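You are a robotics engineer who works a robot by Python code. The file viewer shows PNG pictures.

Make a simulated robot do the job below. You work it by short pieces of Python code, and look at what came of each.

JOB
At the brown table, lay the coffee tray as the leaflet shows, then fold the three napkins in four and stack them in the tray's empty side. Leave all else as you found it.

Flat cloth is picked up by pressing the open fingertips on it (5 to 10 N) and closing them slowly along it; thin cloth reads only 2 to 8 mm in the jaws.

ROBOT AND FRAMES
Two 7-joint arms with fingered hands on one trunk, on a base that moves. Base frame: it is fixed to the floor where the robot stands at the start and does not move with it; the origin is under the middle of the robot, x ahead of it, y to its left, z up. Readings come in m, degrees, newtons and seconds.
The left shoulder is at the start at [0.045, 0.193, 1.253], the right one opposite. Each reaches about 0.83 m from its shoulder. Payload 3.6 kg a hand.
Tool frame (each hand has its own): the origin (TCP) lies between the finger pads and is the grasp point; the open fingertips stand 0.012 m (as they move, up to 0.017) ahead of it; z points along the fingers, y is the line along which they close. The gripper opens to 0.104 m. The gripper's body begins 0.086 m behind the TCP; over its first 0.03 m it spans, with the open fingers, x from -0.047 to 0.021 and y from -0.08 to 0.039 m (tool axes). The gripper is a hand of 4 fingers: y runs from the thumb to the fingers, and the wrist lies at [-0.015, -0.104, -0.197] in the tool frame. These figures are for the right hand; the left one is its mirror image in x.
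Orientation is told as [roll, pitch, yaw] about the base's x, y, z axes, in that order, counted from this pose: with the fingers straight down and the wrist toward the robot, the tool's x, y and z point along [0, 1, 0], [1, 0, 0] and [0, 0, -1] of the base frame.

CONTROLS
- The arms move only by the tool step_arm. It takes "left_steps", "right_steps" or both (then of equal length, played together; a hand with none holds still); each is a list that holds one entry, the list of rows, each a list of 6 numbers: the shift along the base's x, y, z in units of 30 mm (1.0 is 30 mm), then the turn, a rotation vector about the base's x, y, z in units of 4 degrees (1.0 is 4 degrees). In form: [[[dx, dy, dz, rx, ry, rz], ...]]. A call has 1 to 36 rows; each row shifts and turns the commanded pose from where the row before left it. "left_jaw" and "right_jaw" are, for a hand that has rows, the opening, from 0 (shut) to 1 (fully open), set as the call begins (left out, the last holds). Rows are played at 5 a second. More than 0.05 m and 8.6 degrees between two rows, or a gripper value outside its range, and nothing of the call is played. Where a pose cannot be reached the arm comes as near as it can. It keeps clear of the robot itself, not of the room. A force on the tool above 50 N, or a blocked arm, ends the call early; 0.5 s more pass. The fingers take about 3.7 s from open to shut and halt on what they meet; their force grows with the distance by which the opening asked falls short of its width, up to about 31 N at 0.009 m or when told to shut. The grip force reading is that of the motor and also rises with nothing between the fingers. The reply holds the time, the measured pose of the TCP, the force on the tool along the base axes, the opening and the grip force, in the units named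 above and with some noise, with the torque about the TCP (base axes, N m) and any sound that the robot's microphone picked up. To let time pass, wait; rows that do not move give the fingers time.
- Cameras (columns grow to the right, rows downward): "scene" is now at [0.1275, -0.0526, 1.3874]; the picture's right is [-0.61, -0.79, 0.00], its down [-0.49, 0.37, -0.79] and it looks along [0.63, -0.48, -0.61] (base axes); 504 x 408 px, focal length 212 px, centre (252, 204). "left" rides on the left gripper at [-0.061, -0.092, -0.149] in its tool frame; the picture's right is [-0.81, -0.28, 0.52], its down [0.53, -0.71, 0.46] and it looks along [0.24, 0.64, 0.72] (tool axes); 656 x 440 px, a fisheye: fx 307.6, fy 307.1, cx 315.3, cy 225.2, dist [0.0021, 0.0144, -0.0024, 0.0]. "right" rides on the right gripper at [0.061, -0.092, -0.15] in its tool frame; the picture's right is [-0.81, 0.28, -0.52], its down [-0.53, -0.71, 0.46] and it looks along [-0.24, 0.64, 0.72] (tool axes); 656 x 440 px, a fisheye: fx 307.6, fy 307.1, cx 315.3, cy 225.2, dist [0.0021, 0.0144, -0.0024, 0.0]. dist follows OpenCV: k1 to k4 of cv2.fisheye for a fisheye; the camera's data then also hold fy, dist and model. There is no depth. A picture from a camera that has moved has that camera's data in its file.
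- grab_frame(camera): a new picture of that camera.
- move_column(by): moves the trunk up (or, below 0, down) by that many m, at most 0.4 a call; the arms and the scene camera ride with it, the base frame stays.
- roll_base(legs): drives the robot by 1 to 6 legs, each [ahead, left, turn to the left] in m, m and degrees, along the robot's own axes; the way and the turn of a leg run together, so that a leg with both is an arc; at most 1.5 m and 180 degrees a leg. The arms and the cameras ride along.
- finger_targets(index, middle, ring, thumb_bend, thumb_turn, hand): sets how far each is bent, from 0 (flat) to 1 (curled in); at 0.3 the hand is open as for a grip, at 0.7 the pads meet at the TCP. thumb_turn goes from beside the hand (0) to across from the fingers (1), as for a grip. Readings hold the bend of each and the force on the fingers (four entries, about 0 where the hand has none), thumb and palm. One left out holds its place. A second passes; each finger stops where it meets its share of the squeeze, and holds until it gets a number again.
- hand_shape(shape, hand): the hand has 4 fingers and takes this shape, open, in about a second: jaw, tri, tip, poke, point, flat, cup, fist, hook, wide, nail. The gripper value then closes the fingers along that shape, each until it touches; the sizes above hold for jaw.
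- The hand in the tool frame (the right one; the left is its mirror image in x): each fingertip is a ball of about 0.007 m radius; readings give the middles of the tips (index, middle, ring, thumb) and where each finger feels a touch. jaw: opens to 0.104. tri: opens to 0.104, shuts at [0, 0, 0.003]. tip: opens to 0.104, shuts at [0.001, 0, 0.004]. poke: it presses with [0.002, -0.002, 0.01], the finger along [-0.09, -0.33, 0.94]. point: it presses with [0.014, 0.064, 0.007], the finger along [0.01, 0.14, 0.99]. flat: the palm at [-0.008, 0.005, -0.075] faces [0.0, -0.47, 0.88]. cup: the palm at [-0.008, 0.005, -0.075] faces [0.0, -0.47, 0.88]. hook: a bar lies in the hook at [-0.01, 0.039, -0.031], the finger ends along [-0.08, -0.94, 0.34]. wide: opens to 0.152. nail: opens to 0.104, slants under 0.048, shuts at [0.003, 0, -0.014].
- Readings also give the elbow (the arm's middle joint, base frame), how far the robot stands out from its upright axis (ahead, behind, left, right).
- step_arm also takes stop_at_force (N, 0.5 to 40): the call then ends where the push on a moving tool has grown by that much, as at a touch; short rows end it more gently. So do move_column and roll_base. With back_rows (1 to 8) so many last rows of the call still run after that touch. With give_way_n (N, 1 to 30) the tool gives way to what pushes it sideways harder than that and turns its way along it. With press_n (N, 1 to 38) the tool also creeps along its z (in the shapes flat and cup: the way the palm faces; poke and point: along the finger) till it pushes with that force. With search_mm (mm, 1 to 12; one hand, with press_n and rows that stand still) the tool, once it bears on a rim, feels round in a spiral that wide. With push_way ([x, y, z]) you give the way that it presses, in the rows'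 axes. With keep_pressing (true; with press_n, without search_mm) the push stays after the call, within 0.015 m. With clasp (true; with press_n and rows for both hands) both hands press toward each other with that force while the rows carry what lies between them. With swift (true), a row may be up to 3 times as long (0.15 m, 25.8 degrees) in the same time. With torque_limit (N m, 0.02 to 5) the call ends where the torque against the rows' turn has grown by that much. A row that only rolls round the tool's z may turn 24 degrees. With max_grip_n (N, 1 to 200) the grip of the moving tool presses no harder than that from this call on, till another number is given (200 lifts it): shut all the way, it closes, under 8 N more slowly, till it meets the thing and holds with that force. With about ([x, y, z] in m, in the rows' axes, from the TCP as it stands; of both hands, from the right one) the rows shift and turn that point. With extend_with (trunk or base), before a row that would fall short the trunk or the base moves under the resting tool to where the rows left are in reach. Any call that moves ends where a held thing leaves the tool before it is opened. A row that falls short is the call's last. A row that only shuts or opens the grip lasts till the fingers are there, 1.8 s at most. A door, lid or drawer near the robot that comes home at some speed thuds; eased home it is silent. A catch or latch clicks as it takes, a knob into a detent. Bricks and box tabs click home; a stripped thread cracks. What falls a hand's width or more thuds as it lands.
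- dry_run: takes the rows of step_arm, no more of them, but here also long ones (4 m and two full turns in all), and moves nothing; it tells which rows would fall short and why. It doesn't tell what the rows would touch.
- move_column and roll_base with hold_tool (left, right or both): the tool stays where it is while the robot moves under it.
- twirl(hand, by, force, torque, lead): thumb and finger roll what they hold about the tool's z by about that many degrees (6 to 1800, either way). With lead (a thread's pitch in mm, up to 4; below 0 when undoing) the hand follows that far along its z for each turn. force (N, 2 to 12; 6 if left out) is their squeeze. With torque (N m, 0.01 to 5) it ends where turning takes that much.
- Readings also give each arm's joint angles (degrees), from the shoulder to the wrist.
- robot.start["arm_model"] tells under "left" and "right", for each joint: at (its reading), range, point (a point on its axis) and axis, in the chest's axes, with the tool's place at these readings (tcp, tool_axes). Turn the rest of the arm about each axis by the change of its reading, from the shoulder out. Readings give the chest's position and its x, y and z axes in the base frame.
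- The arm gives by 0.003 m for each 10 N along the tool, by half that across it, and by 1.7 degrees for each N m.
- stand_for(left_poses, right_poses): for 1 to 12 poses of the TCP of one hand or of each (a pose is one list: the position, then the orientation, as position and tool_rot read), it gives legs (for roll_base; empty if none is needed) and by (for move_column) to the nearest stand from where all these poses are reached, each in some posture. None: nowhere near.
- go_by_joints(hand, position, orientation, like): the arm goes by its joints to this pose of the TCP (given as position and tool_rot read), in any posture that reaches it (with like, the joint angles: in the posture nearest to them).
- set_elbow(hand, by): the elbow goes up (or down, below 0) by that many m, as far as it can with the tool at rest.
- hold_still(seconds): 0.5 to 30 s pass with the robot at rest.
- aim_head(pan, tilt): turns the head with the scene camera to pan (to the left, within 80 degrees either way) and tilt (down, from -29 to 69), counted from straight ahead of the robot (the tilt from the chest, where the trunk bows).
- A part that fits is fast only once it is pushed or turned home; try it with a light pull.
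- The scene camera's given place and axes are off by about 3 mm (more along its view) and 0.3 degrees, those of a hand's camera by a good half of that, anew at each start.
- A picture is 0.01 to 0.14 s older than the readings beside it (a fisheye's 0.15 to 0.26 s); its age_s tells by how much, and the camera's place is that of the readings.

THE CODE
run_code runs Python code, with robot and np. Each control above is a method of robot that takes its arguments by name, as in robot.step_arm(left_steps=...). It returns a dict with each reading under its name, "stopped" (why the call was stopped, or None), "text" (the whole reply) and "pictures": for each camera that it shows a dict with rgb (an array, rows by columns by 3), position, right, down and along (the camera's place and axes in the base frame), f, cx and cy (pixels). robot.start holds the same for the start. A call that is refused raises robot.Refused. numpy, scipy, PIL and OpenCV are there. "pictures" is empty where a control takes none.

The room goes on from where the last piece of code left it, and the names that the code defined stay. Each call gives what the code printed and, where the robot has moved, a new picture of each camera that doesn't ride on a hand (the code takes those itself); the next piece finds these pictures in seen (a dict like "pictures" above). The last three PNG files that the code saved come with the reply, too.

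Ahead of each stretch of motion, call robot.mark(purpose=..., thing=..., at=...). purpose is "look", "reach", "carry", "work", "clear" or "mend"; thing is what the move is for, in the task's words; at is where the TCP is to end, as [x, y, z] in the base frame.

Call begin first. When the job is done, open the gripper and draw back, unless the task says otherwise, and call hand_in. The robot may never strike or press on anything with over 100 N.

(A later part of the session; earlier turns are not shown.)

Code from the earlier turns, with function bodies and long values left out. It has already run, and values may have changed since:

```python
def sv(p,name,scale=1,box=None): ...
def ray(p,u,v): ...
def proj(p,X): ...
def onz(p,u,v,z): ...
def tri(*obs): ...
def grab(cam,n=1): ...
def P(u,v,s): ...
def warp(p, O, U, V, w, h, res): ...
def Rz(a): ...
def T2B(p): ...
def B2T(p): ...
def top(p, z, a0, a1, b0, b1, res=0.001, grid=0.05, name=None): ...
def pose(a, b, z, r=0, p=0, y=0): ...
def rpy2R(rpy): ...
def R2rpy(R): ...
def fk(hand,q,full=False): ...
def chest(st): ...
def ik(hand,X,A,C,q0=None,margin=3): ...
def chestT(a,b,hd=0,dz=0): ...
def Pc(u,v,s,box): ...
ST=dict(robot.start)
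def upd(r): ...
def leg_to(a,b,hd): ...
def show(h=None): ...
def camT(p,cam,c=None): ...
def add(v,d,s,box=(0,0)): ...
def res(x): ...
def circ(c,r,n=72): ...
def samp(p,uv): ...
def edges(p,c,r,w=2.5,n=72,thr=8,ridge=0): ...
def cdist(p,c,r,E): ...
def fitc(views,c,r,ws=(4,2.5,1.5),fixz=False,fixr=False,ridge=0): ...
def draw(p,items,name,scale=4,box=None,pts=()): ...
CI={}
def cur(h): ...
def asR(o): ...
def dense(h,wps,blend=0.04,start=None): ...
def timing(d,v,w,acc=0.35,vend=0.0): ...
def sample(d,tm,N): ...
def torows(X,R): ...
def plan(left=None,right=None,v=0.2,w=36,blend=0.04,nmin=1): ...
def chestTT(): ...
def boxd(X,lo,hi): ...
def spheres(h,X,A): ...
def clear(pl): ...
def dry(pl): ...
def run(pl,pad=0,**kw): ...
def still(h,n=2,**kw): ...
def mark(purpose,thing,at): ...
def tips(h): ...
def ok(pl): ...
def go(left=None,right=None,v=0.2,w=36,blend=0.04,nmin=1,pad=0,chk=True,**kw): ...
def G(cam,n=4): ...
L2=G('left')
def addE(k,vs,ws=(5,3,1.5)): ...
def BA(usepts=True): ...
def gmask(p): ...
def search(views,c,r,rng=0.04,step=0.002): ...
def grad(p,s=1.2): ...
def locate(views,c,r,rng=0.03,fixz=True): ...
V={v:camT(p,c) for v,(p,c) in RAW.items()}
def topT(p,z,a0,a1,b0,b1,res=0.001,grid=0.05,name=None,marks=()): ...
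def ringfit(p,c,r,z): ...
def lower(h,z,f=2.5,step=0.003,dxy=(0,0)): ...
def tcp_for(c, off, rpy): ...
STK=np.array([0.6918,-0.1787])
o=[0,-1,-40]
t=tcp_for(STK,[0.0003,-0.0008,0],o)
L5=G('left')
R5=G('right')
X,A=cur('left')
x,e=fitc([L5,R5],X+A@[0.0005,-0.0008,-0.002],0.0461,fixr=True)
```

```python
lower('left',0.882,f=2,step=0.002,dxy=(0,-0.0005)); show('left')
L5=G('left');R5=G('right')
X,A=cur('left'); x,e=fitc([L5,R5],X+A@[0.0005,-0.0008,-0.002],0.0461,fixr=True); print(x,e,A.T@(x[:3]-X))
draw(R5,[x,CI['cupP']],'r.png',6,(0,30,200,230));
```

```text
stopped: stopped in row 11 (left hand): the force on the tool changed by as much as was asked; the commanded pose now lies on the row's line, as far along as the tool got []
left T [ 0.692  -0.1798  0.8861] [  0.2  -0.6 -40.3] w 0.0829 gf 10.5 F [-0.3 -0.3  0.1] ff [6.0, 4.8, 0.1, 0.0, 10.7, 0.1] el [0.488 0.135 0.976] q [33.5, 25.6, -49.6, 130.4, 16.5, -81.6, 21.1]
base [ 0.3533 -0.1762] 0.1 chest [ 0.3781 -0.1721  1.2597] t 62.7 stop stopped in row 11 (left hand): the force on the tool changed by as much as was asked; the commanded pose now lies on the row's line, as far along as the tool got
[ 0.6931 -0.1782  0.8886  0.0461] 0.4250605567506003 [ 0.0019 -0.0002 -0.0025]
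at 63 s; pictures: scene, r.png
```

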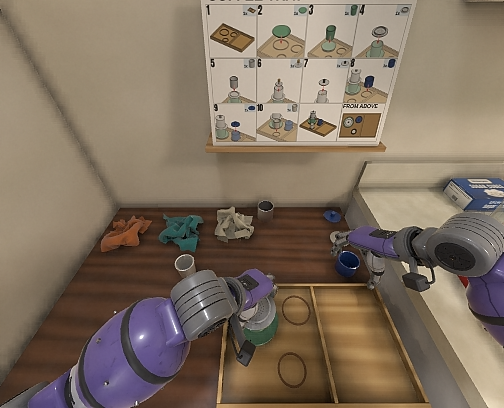

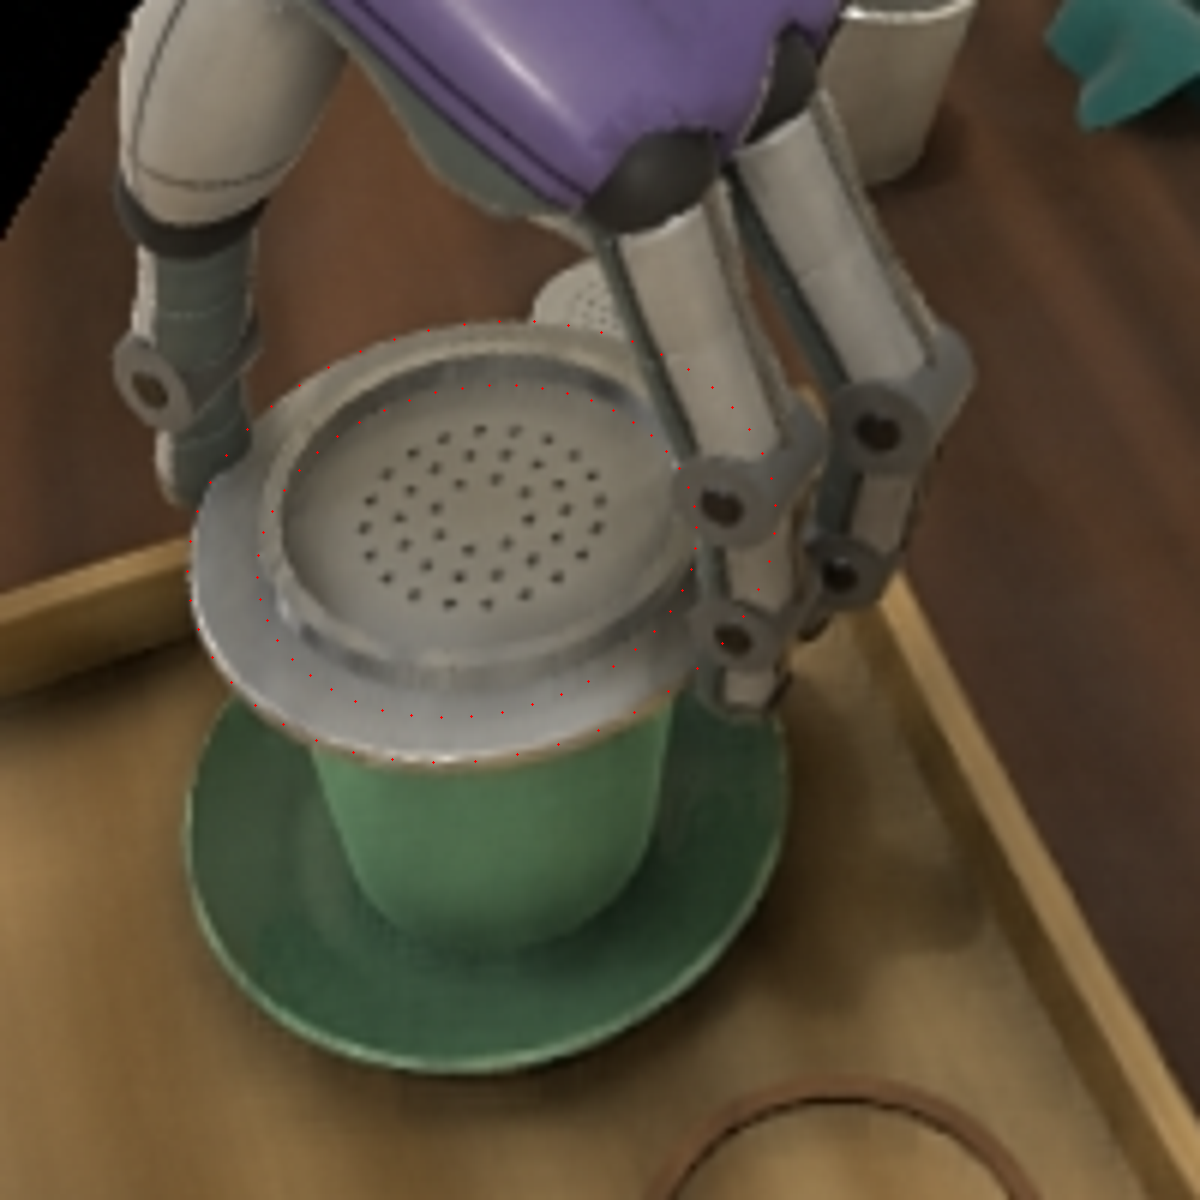

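```python
V['L2']=camT(L2['raw'],'left')
print('cleat L corner',tri((V['L1'],*P(230,227,2)),(V['L2'],*P(287,160,2))))
print('shelf L corner',tri((V['L1'],*P(93,290,2)),(V['L2'],*P(237,118,2))))
def vis(name,h,seq):
    wps=[(p,o) for p,o in seq]; pl=plan(**{h:wps}); clear(pl); print(name,ok(pl))
for pt,yw in [(-14,-15),(-14,0),(-18,-15)]:
    o=[0,pt,yw]
    vis((pt,yw),'right',[([0.95,-0.30,0.90],o),([1.06,-0.2175,0.875],o),([1.06,-0.2175,0.848],o),([1.06,-0.2175,0.865],o),([0.95,-0.25,0.90],o),([0.80,-0.22,0.96],o),([0.692,-0.178,0.96],o),([0.692,-0.178,0.935],o)])
```

```text
cleat L corner (array([ 1.1062, -0.0503,  1.0732]), [0.0001, 0.0001])
shelf L corner (array([ 1.0015, -0.0345,  1.1177]), [0.0028, 0.0028])
right 25 rows; near: {'shelf': (0.028, 11), 'wall': (0.004, 12)}
hands apart -0.076
right hand would fall short: row 20, 21, 22, 23, 24, 25 (row 20: the arm would meet the other arm; short by 0.015 m and 0.0 degrees; the last pose is in reach with the trunk moved by -0.1 m; with extend_with the robot looks for a place from which the rows are in reach)
right fingertips at the last pose, as now bent (base frame): [[0.623, -0.441, 0.943], [0.612, -0.456, 0.943], [0.548, -0.428, 0.987], [0.54, -0.391, 0.92]]
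(-14, -15) False
right 24 rows; near: {'shelf': (0.028, 10), 'wall': (-0.0, 11)}
hands apart -0.061
right hand would fall short: row 19, 20, 21, 22, 23, 24 (row 19: the arm would meet the other arm; short by 0.01 m and 0.0 degrees; the last pose is in reach with the trunk moved by 0.05 m; with extend_with the robot looks for a place from which the rows are in reach)
right fingertips at the last pose, as now bent (base frame): [[0.627, -0.428, 0.943], [0.62, -0.445, 0.943], [0.551, -0.435, 0.987], [0.534, -0.402, 0.92]]
(-14, 0) False
right 25 rows; near: {'shelf': (0.045, 11), 'wall': (0.007, 12)}
hands apart -0.087
right hand would fall short: row 20, 21, 22, 23, 24, 25 (row 20: the arm would meet the other arm; short by 0.03 m and 0.0 degrees; the last pose is in reach with the trunk moved by 0.05 m; with extend_with the robot looks for a place from which the rows are in reach)
right fingertips at the last pose, as now bent (base frame): [[0.623, -0.44, 0.946], [0.612, -0.455, 0.946], [0.545, -0.425, 0.985], [0.541, -0.391, 0.917]]
(-18, -15) False
at 63 s; pictures: scene
```

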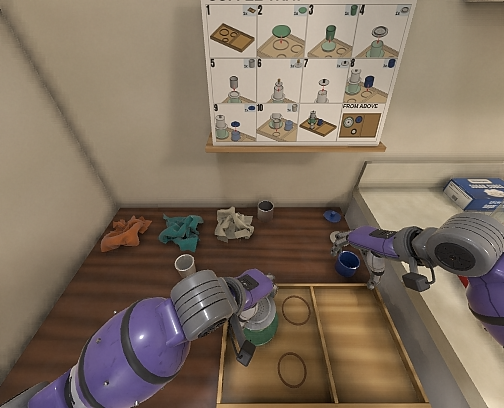

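```python
C=chestTT()
for o in [(0,-14,-15),(0,-14,0),(0,-12,-15),(0,-12,-30)]:
    for z in (0.935,0.96):
        q,e,er=ik('right',(0.692,-0.178,z),rpy2R(o),C,q0=[20,0,-30,135,0,-80,20],margin=1); print(o,z,q.round(),round(e,1),round(er,1))
mark('clear','filter plate',[0.78,0.04,0.96])
still('left',3,left_jaw=1.0); show('left')
go(left=[([0.692,-0.179,0.935],None,0.025),([0.78,0.04,0.96],[0,0,-50])],v=0.18)
show('left')
L5=G('left');R5=G('right');S5=G('scene')
x,e=fitc([L5,R5,S5],[0.692,-0.178,0.8886],0.0461,fixr=True); print('plate',x,e); CI['plateP']=x
draw(L5,[x],'l.png',2); draw(R5,[x],'r.png',6,(0,30,200,230));
```

```text
(0, -14, -15) 0.935 [  9.  -5. -50. 132. -53. -93.  40.] 0.0 0.0
(0, -14, -15) 0.96 [ 11.  -7. -50. 134. -54. -96.  36.] 0.0 0.0
(0, -14, 0) 0.935 [  8.   0. -45. 138. -39. -85.  29.] 0.0 0.0
(0, -14, 0) 0.96 [ 11.  -2. -46. 140. -39. -91.  26.] 0.0 0.0
(0, -12, -15) 0.935 [ 10.  -5. -49. 132. -51. -94.  39.] 0.0 0.0
(0, -12, -15) 0.96 [ 12.  -9. -49. 135. -53. -98.  34.] 0.0 0.0
(0, -12, -30) 0.935 [ 10. -13. -49. 125. -64. -99.  48.] 0.0 0.0
(0, -12, -30) 0.96 [  9. -17. -49. 127. -67. -99.  42.] 0.0 0.0
['left_mean force: [-0.22, -0.2, 0.08]', 'right_mean force: [0.31, -0.02, 0.0]', "left joints allow a turn about the tool's z of: [230.0, -70.0]"] None
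left T [ 0.6921 -0.1799  0.8864] [  0.2  -0.6 -40.3] w 0.0948 gf 0.1 F [-0.  -0.2  0. ] ff [0.0, 0.1, 0.0, 0.1, 0.0, 0.1] el [0.489 0.134 0.976] q [33.5, 25.5, -49.5, 130.4, 16.6, -81.7, 21.1]
base [ 0.3533 -0.1761] 0.1 chest [ 0.3781 -0.1721  1.2598] t 65.1 stop None
left 11 rows; near: {}
hands apart 0.138
["left joints allow a turn about the tool's z of: [180.0, -80.0]"]
left T [0.7801 0.04   0.9605] [ -0.1  -0.2 -50.1] w 0.0948 gf 0.0 F [ 0.1 -0.6 -0.3] ff [0.0, 0.0, 0.0, 0.0, 0.1, 0.0] el [0.482 0.272 1.086] q [37.2, 55.3, -18.8, 118.4, 71.0, -71.0, -14.8]
base [ 0.3533 -0.1761] 0.1 chest [ 0.378  -0.172   1.2598] t 67.7 stop None
plate [ 0.6923 -0.1776  0.8877  0.0461] 0.3633768845650425
at 69 s; pictures: scene, l.png, r.png
```

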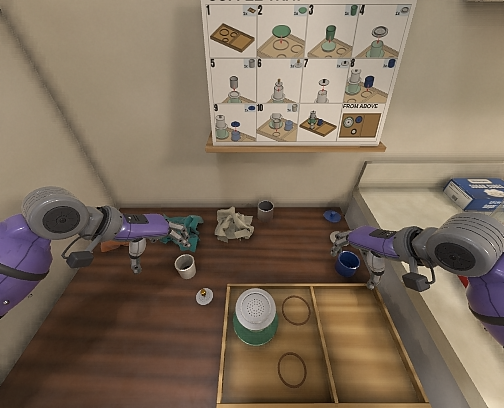

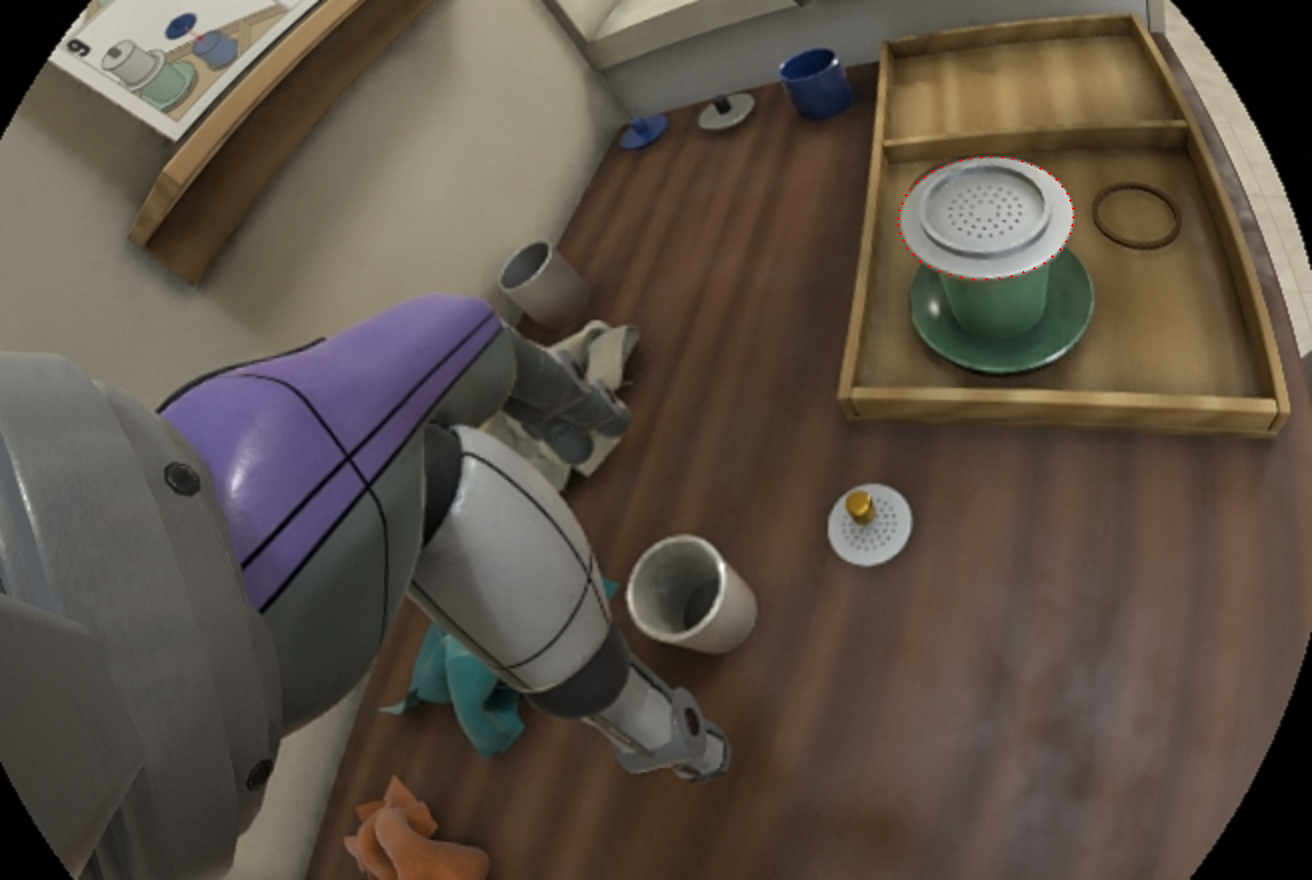

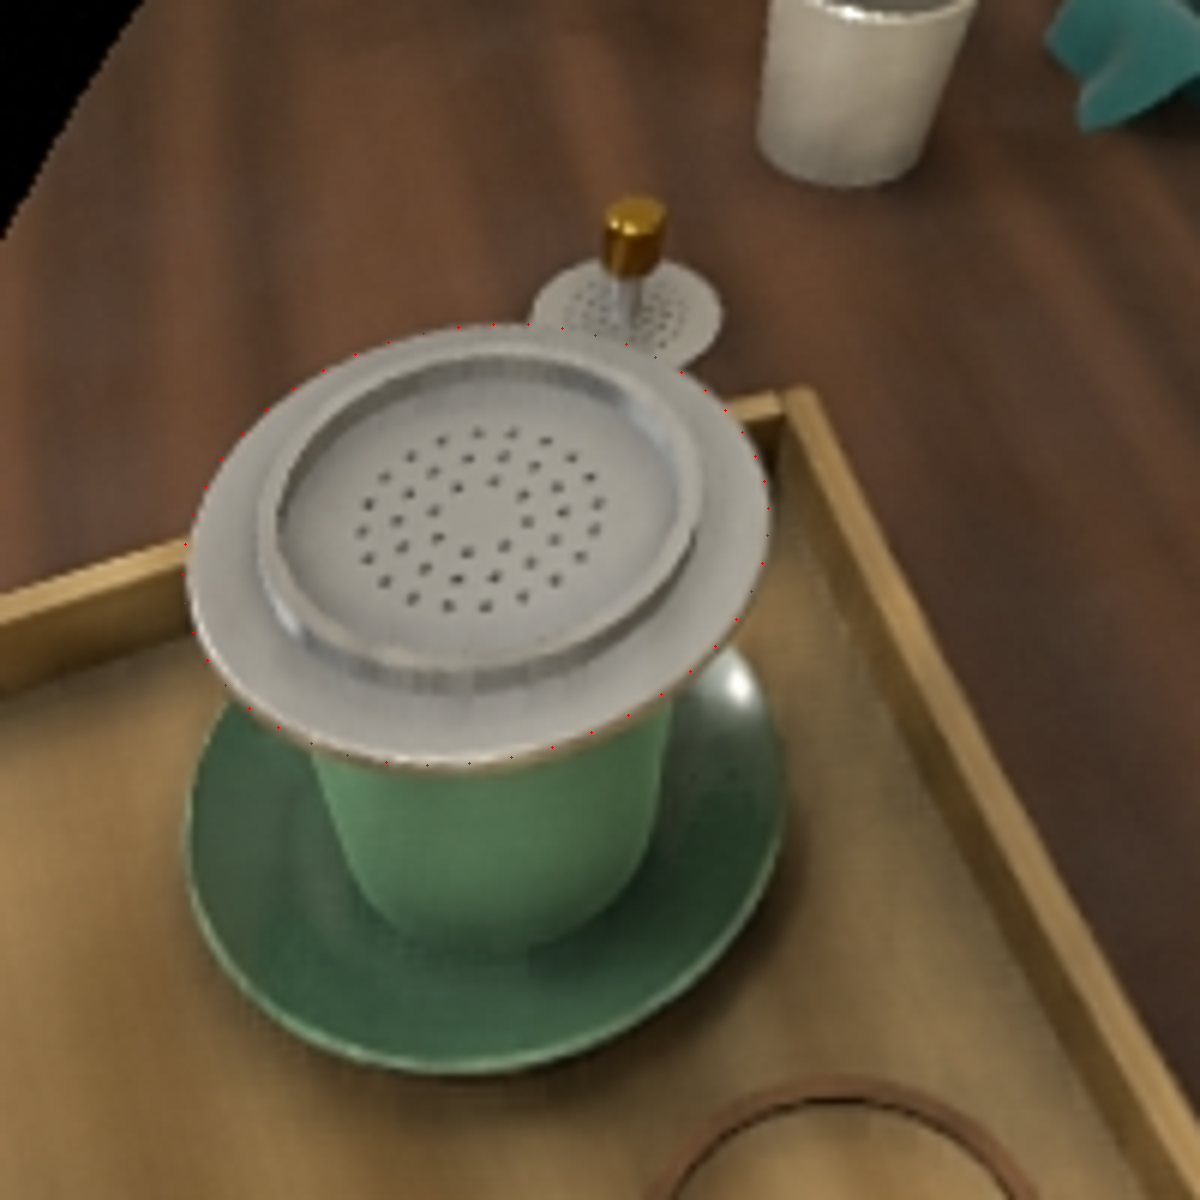

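```python
o=[0,-14,-12]
mark('reach','filter chamber',[1.060,-0.2175,0.845])
go(right=[([0.92,-0.30,0.905],[0,-10,0]),([1.0,-0.235,0.88],o),([1.058,-0.2175,0.876],o)],v=0.18,pad=2,right_jaw=0.72)
show('right'); print(tips('right'))
L5=G('left');R5=G('right');S5=G('scene')
x,e=fitc([L5,R5],CI['chamber'][:3],0.0265,fixr=True); print(x,e)
draw(L5,[x],'l.png',6,(200,60,400,200),pts=tips('right')); draw(R5,[x],'r.png',2);
```

```text
right 13 rows; near: {'shelf': (0.021, 13), 'wall': (0.005, 13)}
hands apart 0.115
['left_mean force: [-0.08, -0.35, -0.01]', 'right_mean force: [0.38, -0.18, -0.28]', "right joints allow a turn about the tool's z of: [20.0, -50.0]"]
right T [ 1.0578 -0.2174  0.8764] [  0.  -14.  -11.9] w 0.0768 gf 0.1 F [ 0.3 -0.1  0. ] ff [0.1, 0.0, 0.0, 0.0, 0.1, 0.1] el [ 0.653 -0.333  1.077] q [70.7, -2.3, -43.0, 44.3, -9.5, -53.4, 56.7]
base [ 0.3533 -0.1761] 0.1 chest [ 0.378  -0.1721  1.2599] t 71.8 stop None
[[ 1.1034 -0.218   0.8833]
 [ 1.0995 -0.2362  0.8831]
 [ 1.0335 -0.2376  0.9281]
 [ 1.016  -0.2094  0.8622]]
[ 1.0577 -0.2147  0.8642  0.0265] 0.3544177762846834
at 73 s; pictures: scene, l.png, r.png
```

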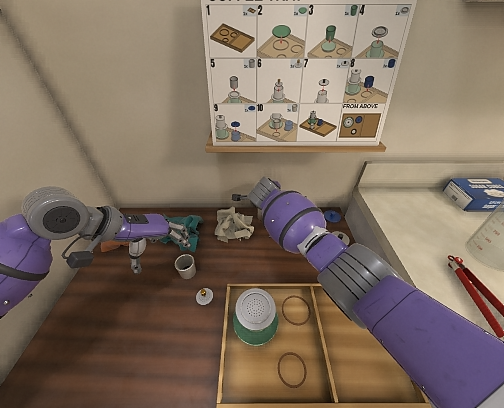

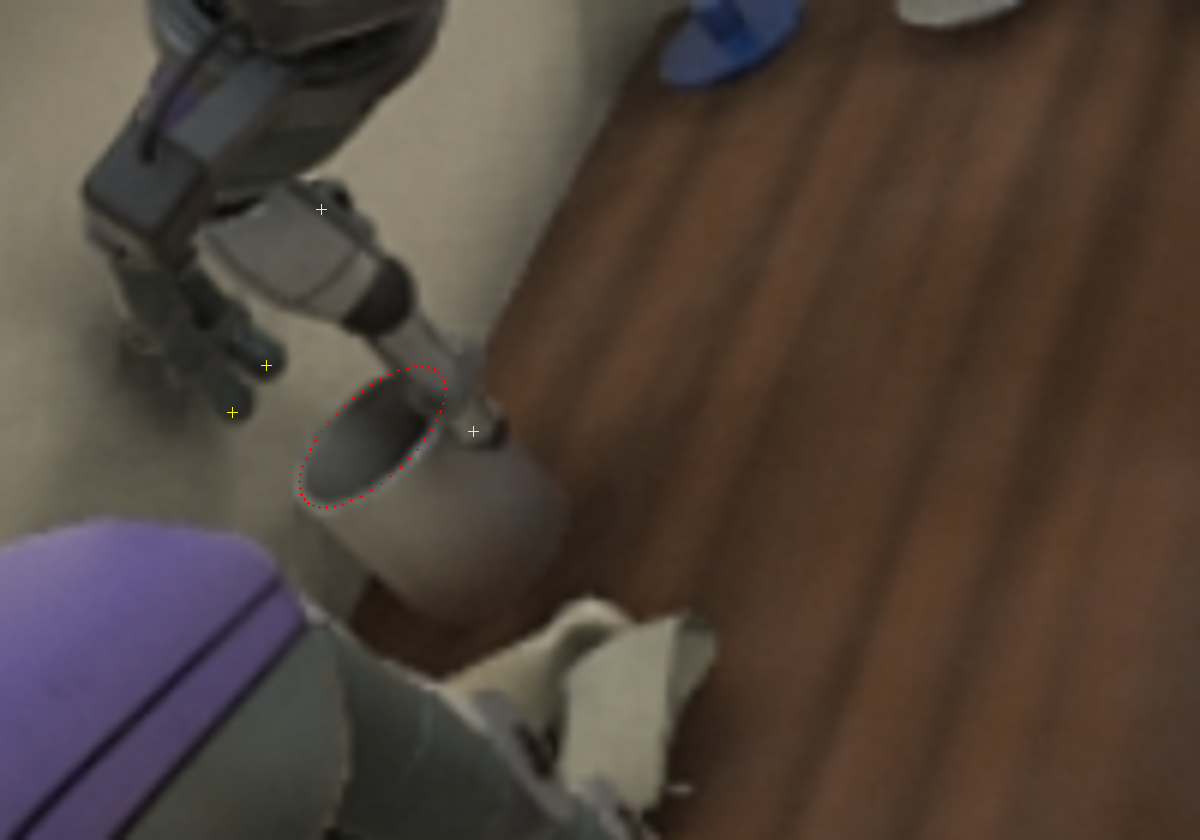

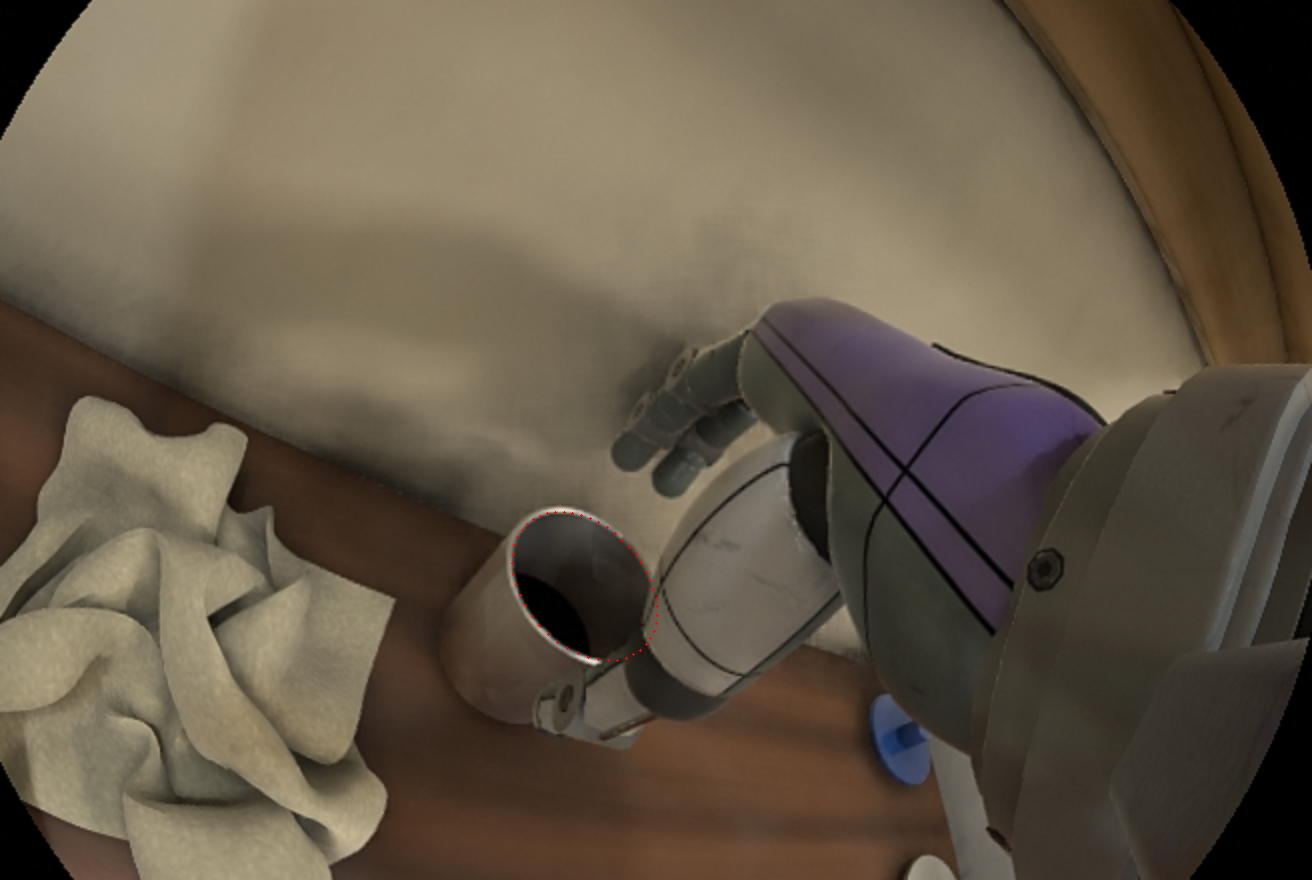

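```python
print(fitc([R5],CI['chamber'][:3],0.0262,fixr=True,fixz=True))
draw(R5,[np.r_[1.0595,-0.2172,z,0.026] for z in (0.863,0.835,0.825,0.815)],'a.png',8,(215,240,345,370))
go(right=[([1.0595,-0.2168,0.846],[0,-14,-12])],v=0.08,right_jaw=0.66)
still('right',5,right_jaw=0.35,max_grip_n=7)
show('right'); print(ST['right_fingertips'])
L5=G('left');R5=G('right')
X,A=cur('right'); x,e=fitc([R5],CI['chamber'][:3],0.0262,fixr=True,fixz=True); print(x,e,A.T@(x[:3]-X))
draw(L5,[x],'l.png',6,(200,60,400,200)); draw(R5,[x],'r.png',2);
```

```text
(array([ 1.059 , -0.215 ,  0.8628,  0.0262]), 0.3205321894493102)
right 3 rows; near: {'shelf': (0.02, 0), 'wall': (0.003, 3)}
hands apart 0.127
["right joints allow a turn about the tool's z of: [10.0, -40.0]"]
['left_mean force: [0.33, -0.38, -0.08]', 'right_mean force: [0.41, -0.25, 0.18]', 'right_touch: [[0.007, 0.027, 0.0021], [-0.0076, 0.0275, 0.0026], -, [-0.0005, -0.0314, 0.0036]]', "right joints allow a turn about the tool's z of: [10.0, -40.0]"] None
right T [ 1.0593 -0.2172  0.8457] [ -0.1 -14.  -11.9] w 0.0522 gf 6.9 F [ 0.4 -0.3  0.2] ff [3.2, 3.6, 0.0, 0.0, 6.8, 0.1] el [ 0.659 -0.323  1.089] q [73.7, -3.5, -52.6, 33.7, -5.9, -46.5, 64.4]
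base [ 0.3533 -0.1761] 0.1 chest [ 0.378  -0.1721  1.2601] t 77.8 stop None
[[0.0088, 0.031, 0.0039], [-0.0094, 0.0321, 0.0043], [-0.0245, -0.0057, -0.0646], [-0.0008, -0.0373, 0.0039]]
[ 1.0582 -0.2165  0.8628  0.0262] 0.5369049847501778 [ 0.0004  0.0029 -0.0169]
at 78 s; pictures: scene, a.png, l.png, r.png
```

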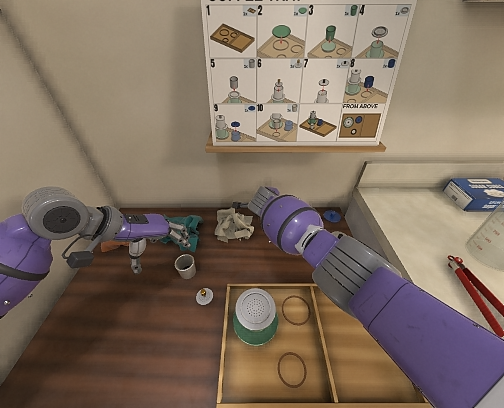

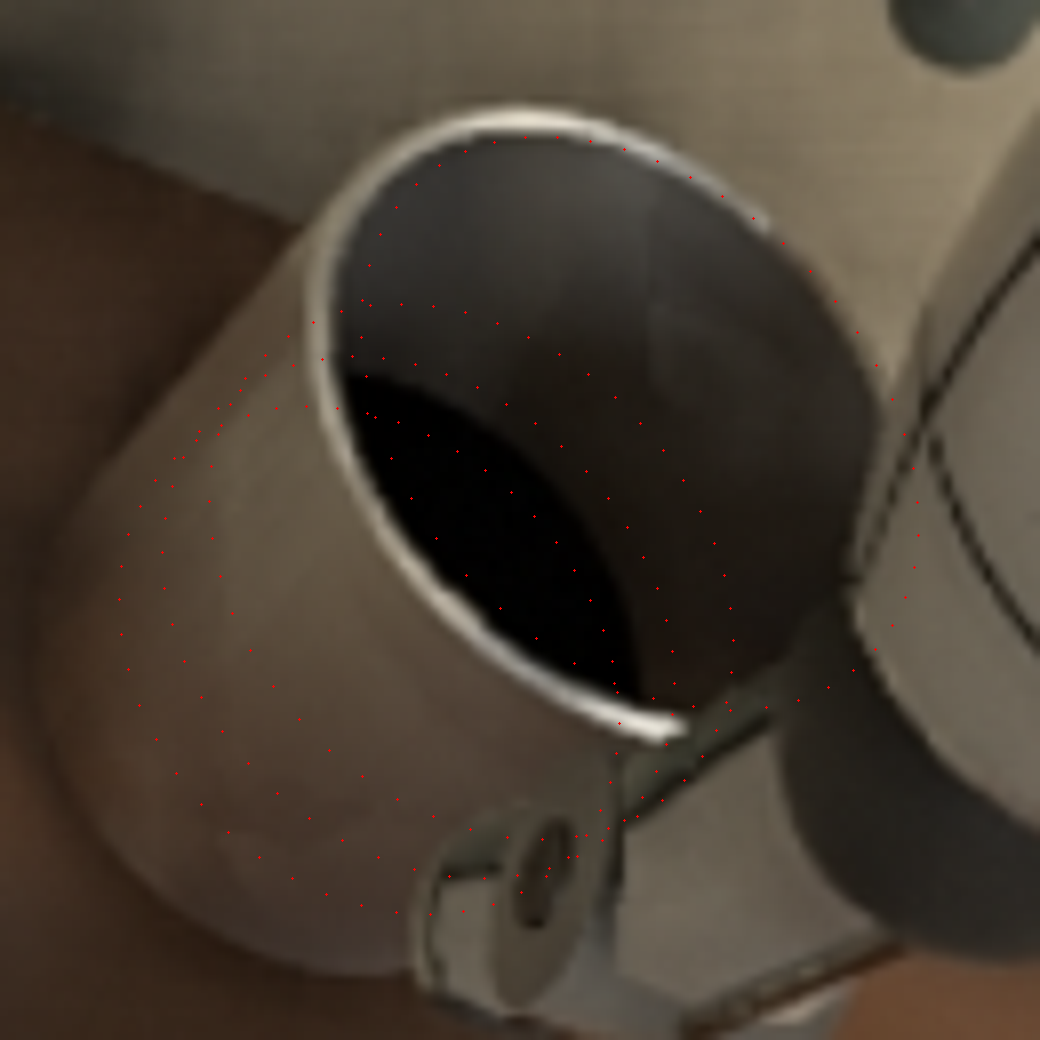

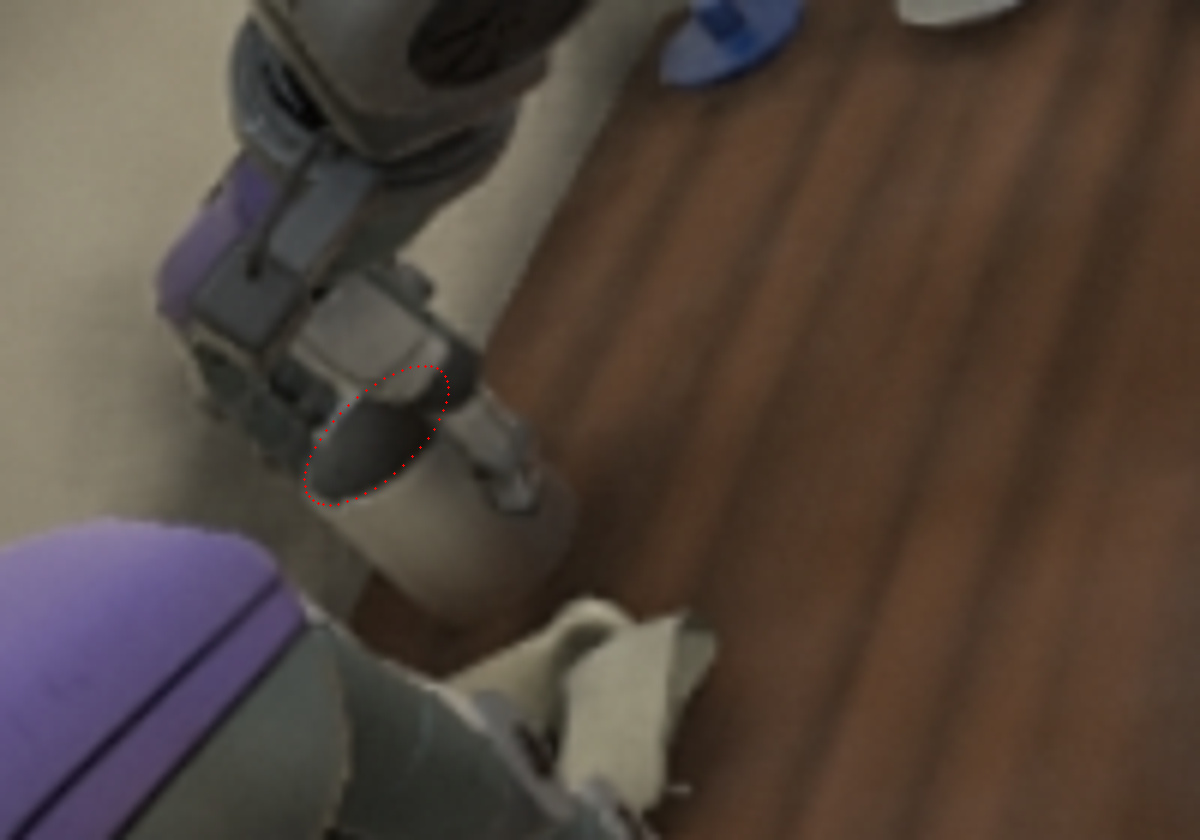

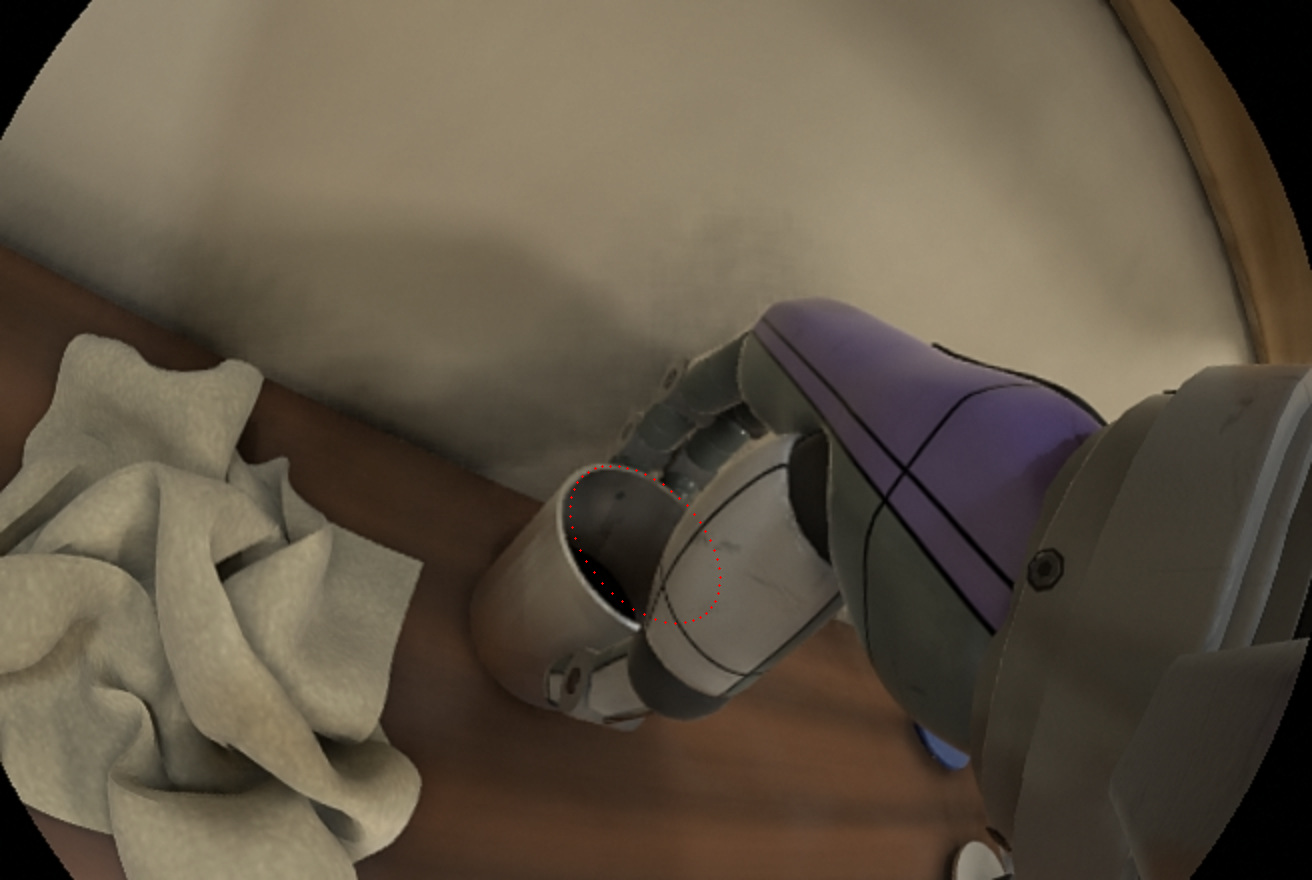

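```python
STK=np.array([0.6923,-0.178]); o=[0,-14,-12]
mark('carry','filter chamber',[0.694,-0.178,0.933])
go(right=[([1.055,-0.22,0.866],o,0.012),([0.95,-0.24,0.895],o),([0.80,-0.22,0.96],o),([0.694,-0.178,0.965],o,0.015),([0.694,-0.178,0.948],o)],v=0.15,pad=2)
show('right')
L5=G('left');R5=G('right');S5=G('scene')
X,A=cur('right'); x,e=fitc([L5,R5],X+[-0.002,0,0.017],0.0262,fixr=True); print(x,e,x[:3]-X)
bot=np.r_[x[:2],x[2]-0.062,0.028]
draw(L5,[x,bot,CI['plateP']],'l.png',7,(420,0,570,170)); draw(R5,[x,bot,CI['plateP']],'r.png',5,(180,190,400,410));
```

```text
right 17 rows; near: {'shelf': (0.036, 2), 'wall': (0.004, 0)}
hands apart 0.102
['left_mean force: [-0.12, -0.53, -0.03]', 'right_mean force: [0.54, -0.25, -0.52]', 'right_touch: [[0.007, 0.0271, 0.0032], [-0.0084, 0.0271, 0.0035], -, [-0.0002, -0.0308, 0.0047]]', "right joints allow a turn about the tool's z of: [20.0, -320.0]"]
right T [ 0.6941 -0.1774  0.9481] [  0.2 -14.1 -12.3] w 0.0519 gf 7.1 F [ 0.5  0.1 -0.5] ff [3.0, 3.4, 0.1, 0.0, 6.7, 0.1] el [ 0.467 -0.386  0.949] q [29.7, 8.5, -62.1, 134.2, -38.5, -110.9, 54.6]
base [ 0.3533 -0.1761] 0.1 chest [ 0.3781 -0.1721  1.2599] t 82.3 stop None
[ 0.6915 -0.176   0.9648  0.0262] 0.27635979272130917 [-0.0026  0.0014  0.0167]
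at 83 s; pictures: scene, l.png, r.png
```

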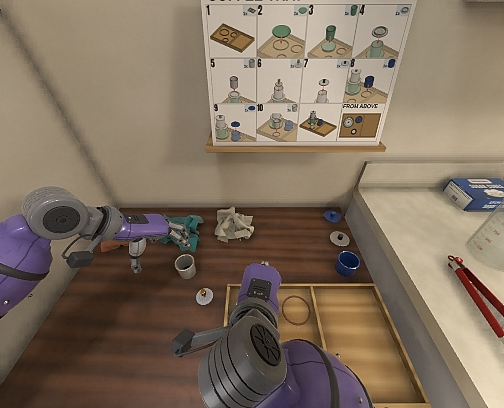

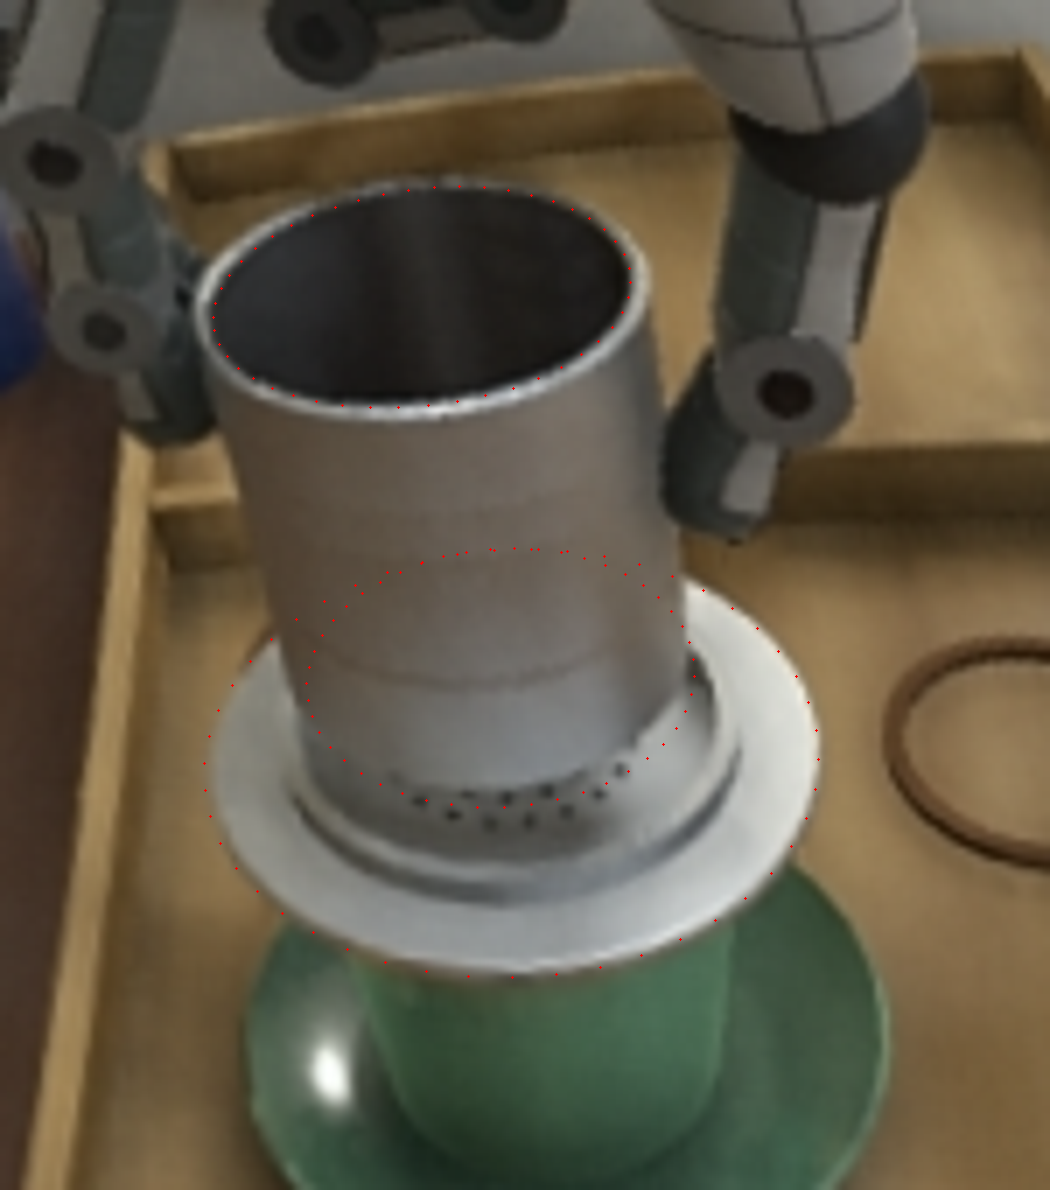

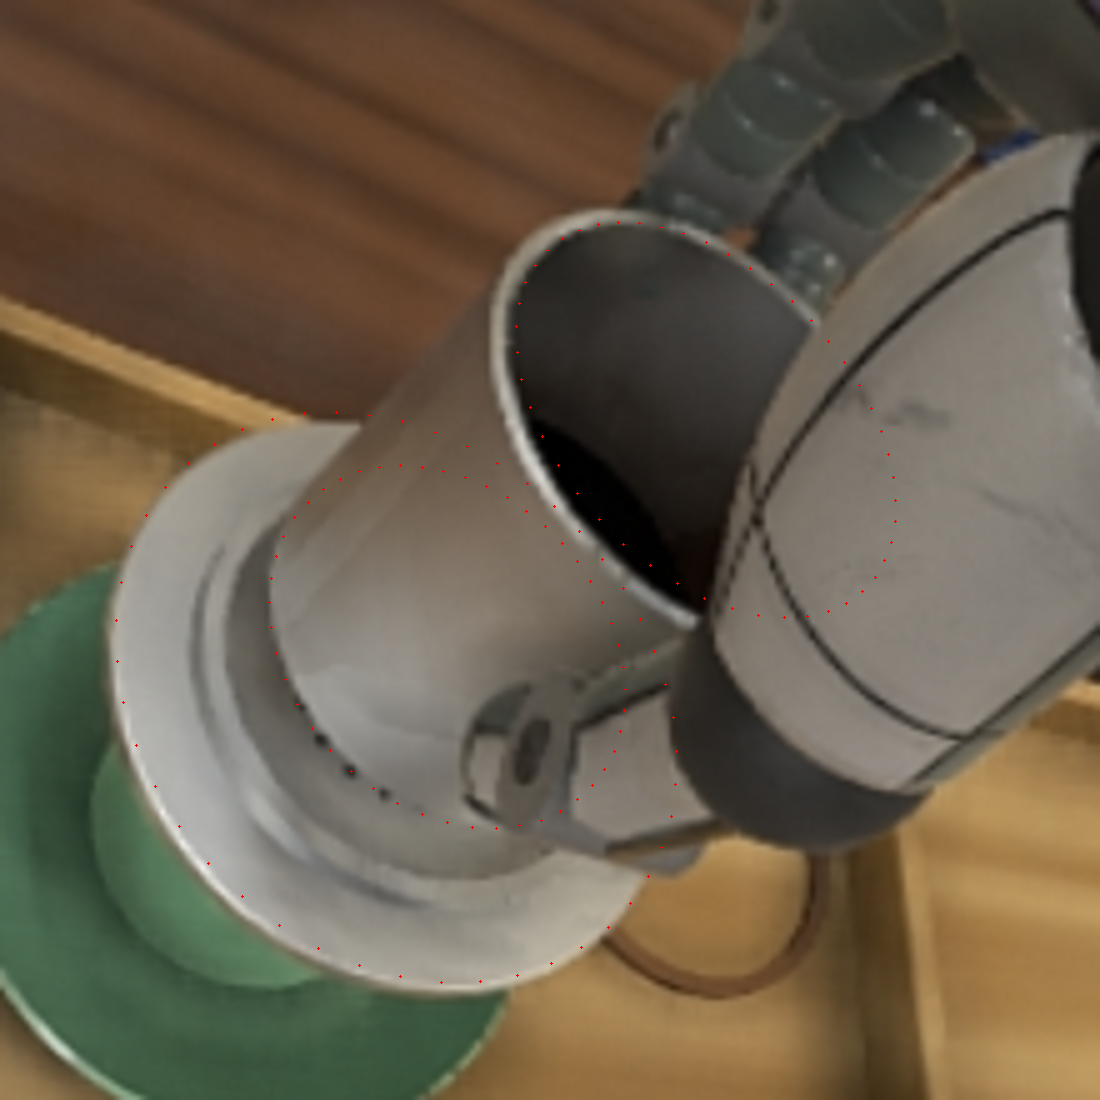

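```python
print(fitc([L5,R5],CI['plateP'][:3],0.0461,fixr=True))
lower('right',0.928,f=2,step=0.002,dxy=(0,-0.0013)); show('right')
L5=G('left');R5=G('right')
X,A=cur('right'); x,e=fitc([L5,R5],X+[-0.002,0,0.017],0.0262,fixr=True); print(x,e,x[:3]-X)
bot=np.r_[x[:2],x[2]-0.062,0.028]
draw(L5,[x,bot],'l.png',7,(420,0,570,170)); draw(R5,[x,bot],'r.png',5,(180,190,400,410));
```

```text
(array([ 0.691 , -0.1777,  0.8882,  0.0461]), 0.45095262360642147)
stopped: stopped in row 11 (right hand): the force on the tool changed by as much as was asked; the commanded pose now lies on the row's line, as far along as the tool got []
right T [ 0.6939 -0.1786  0.9318] [  0.1 -14.  -12.3] w 0.0519 gf 7.4 F [ 0.6 -0.1  0.7] ff [3.3, 3.7, 0.0, 0.1, 7.1, 0.1] el [ 0.458 -0.393  0.947] q [28.1, 10.0, -62.1, 132.5, -38.5, -107.9, 56.8]
base [ 0.3533 -0.1761] 0.1 chest [ 0.378  -0.1721  1.2599] t 87.9 stop stopped in row 11 (right hand): the force on the tool changed by as much as was asked; the commanded pose now lies on the row's line, as far along as the tool got
[ 0.6916 -0.1754  0.9501  0.0262] 0.27615787080582355 [-0.0024  0.0032  0.0183]
at 88 s; pictures: scene, l.png, r.png
```

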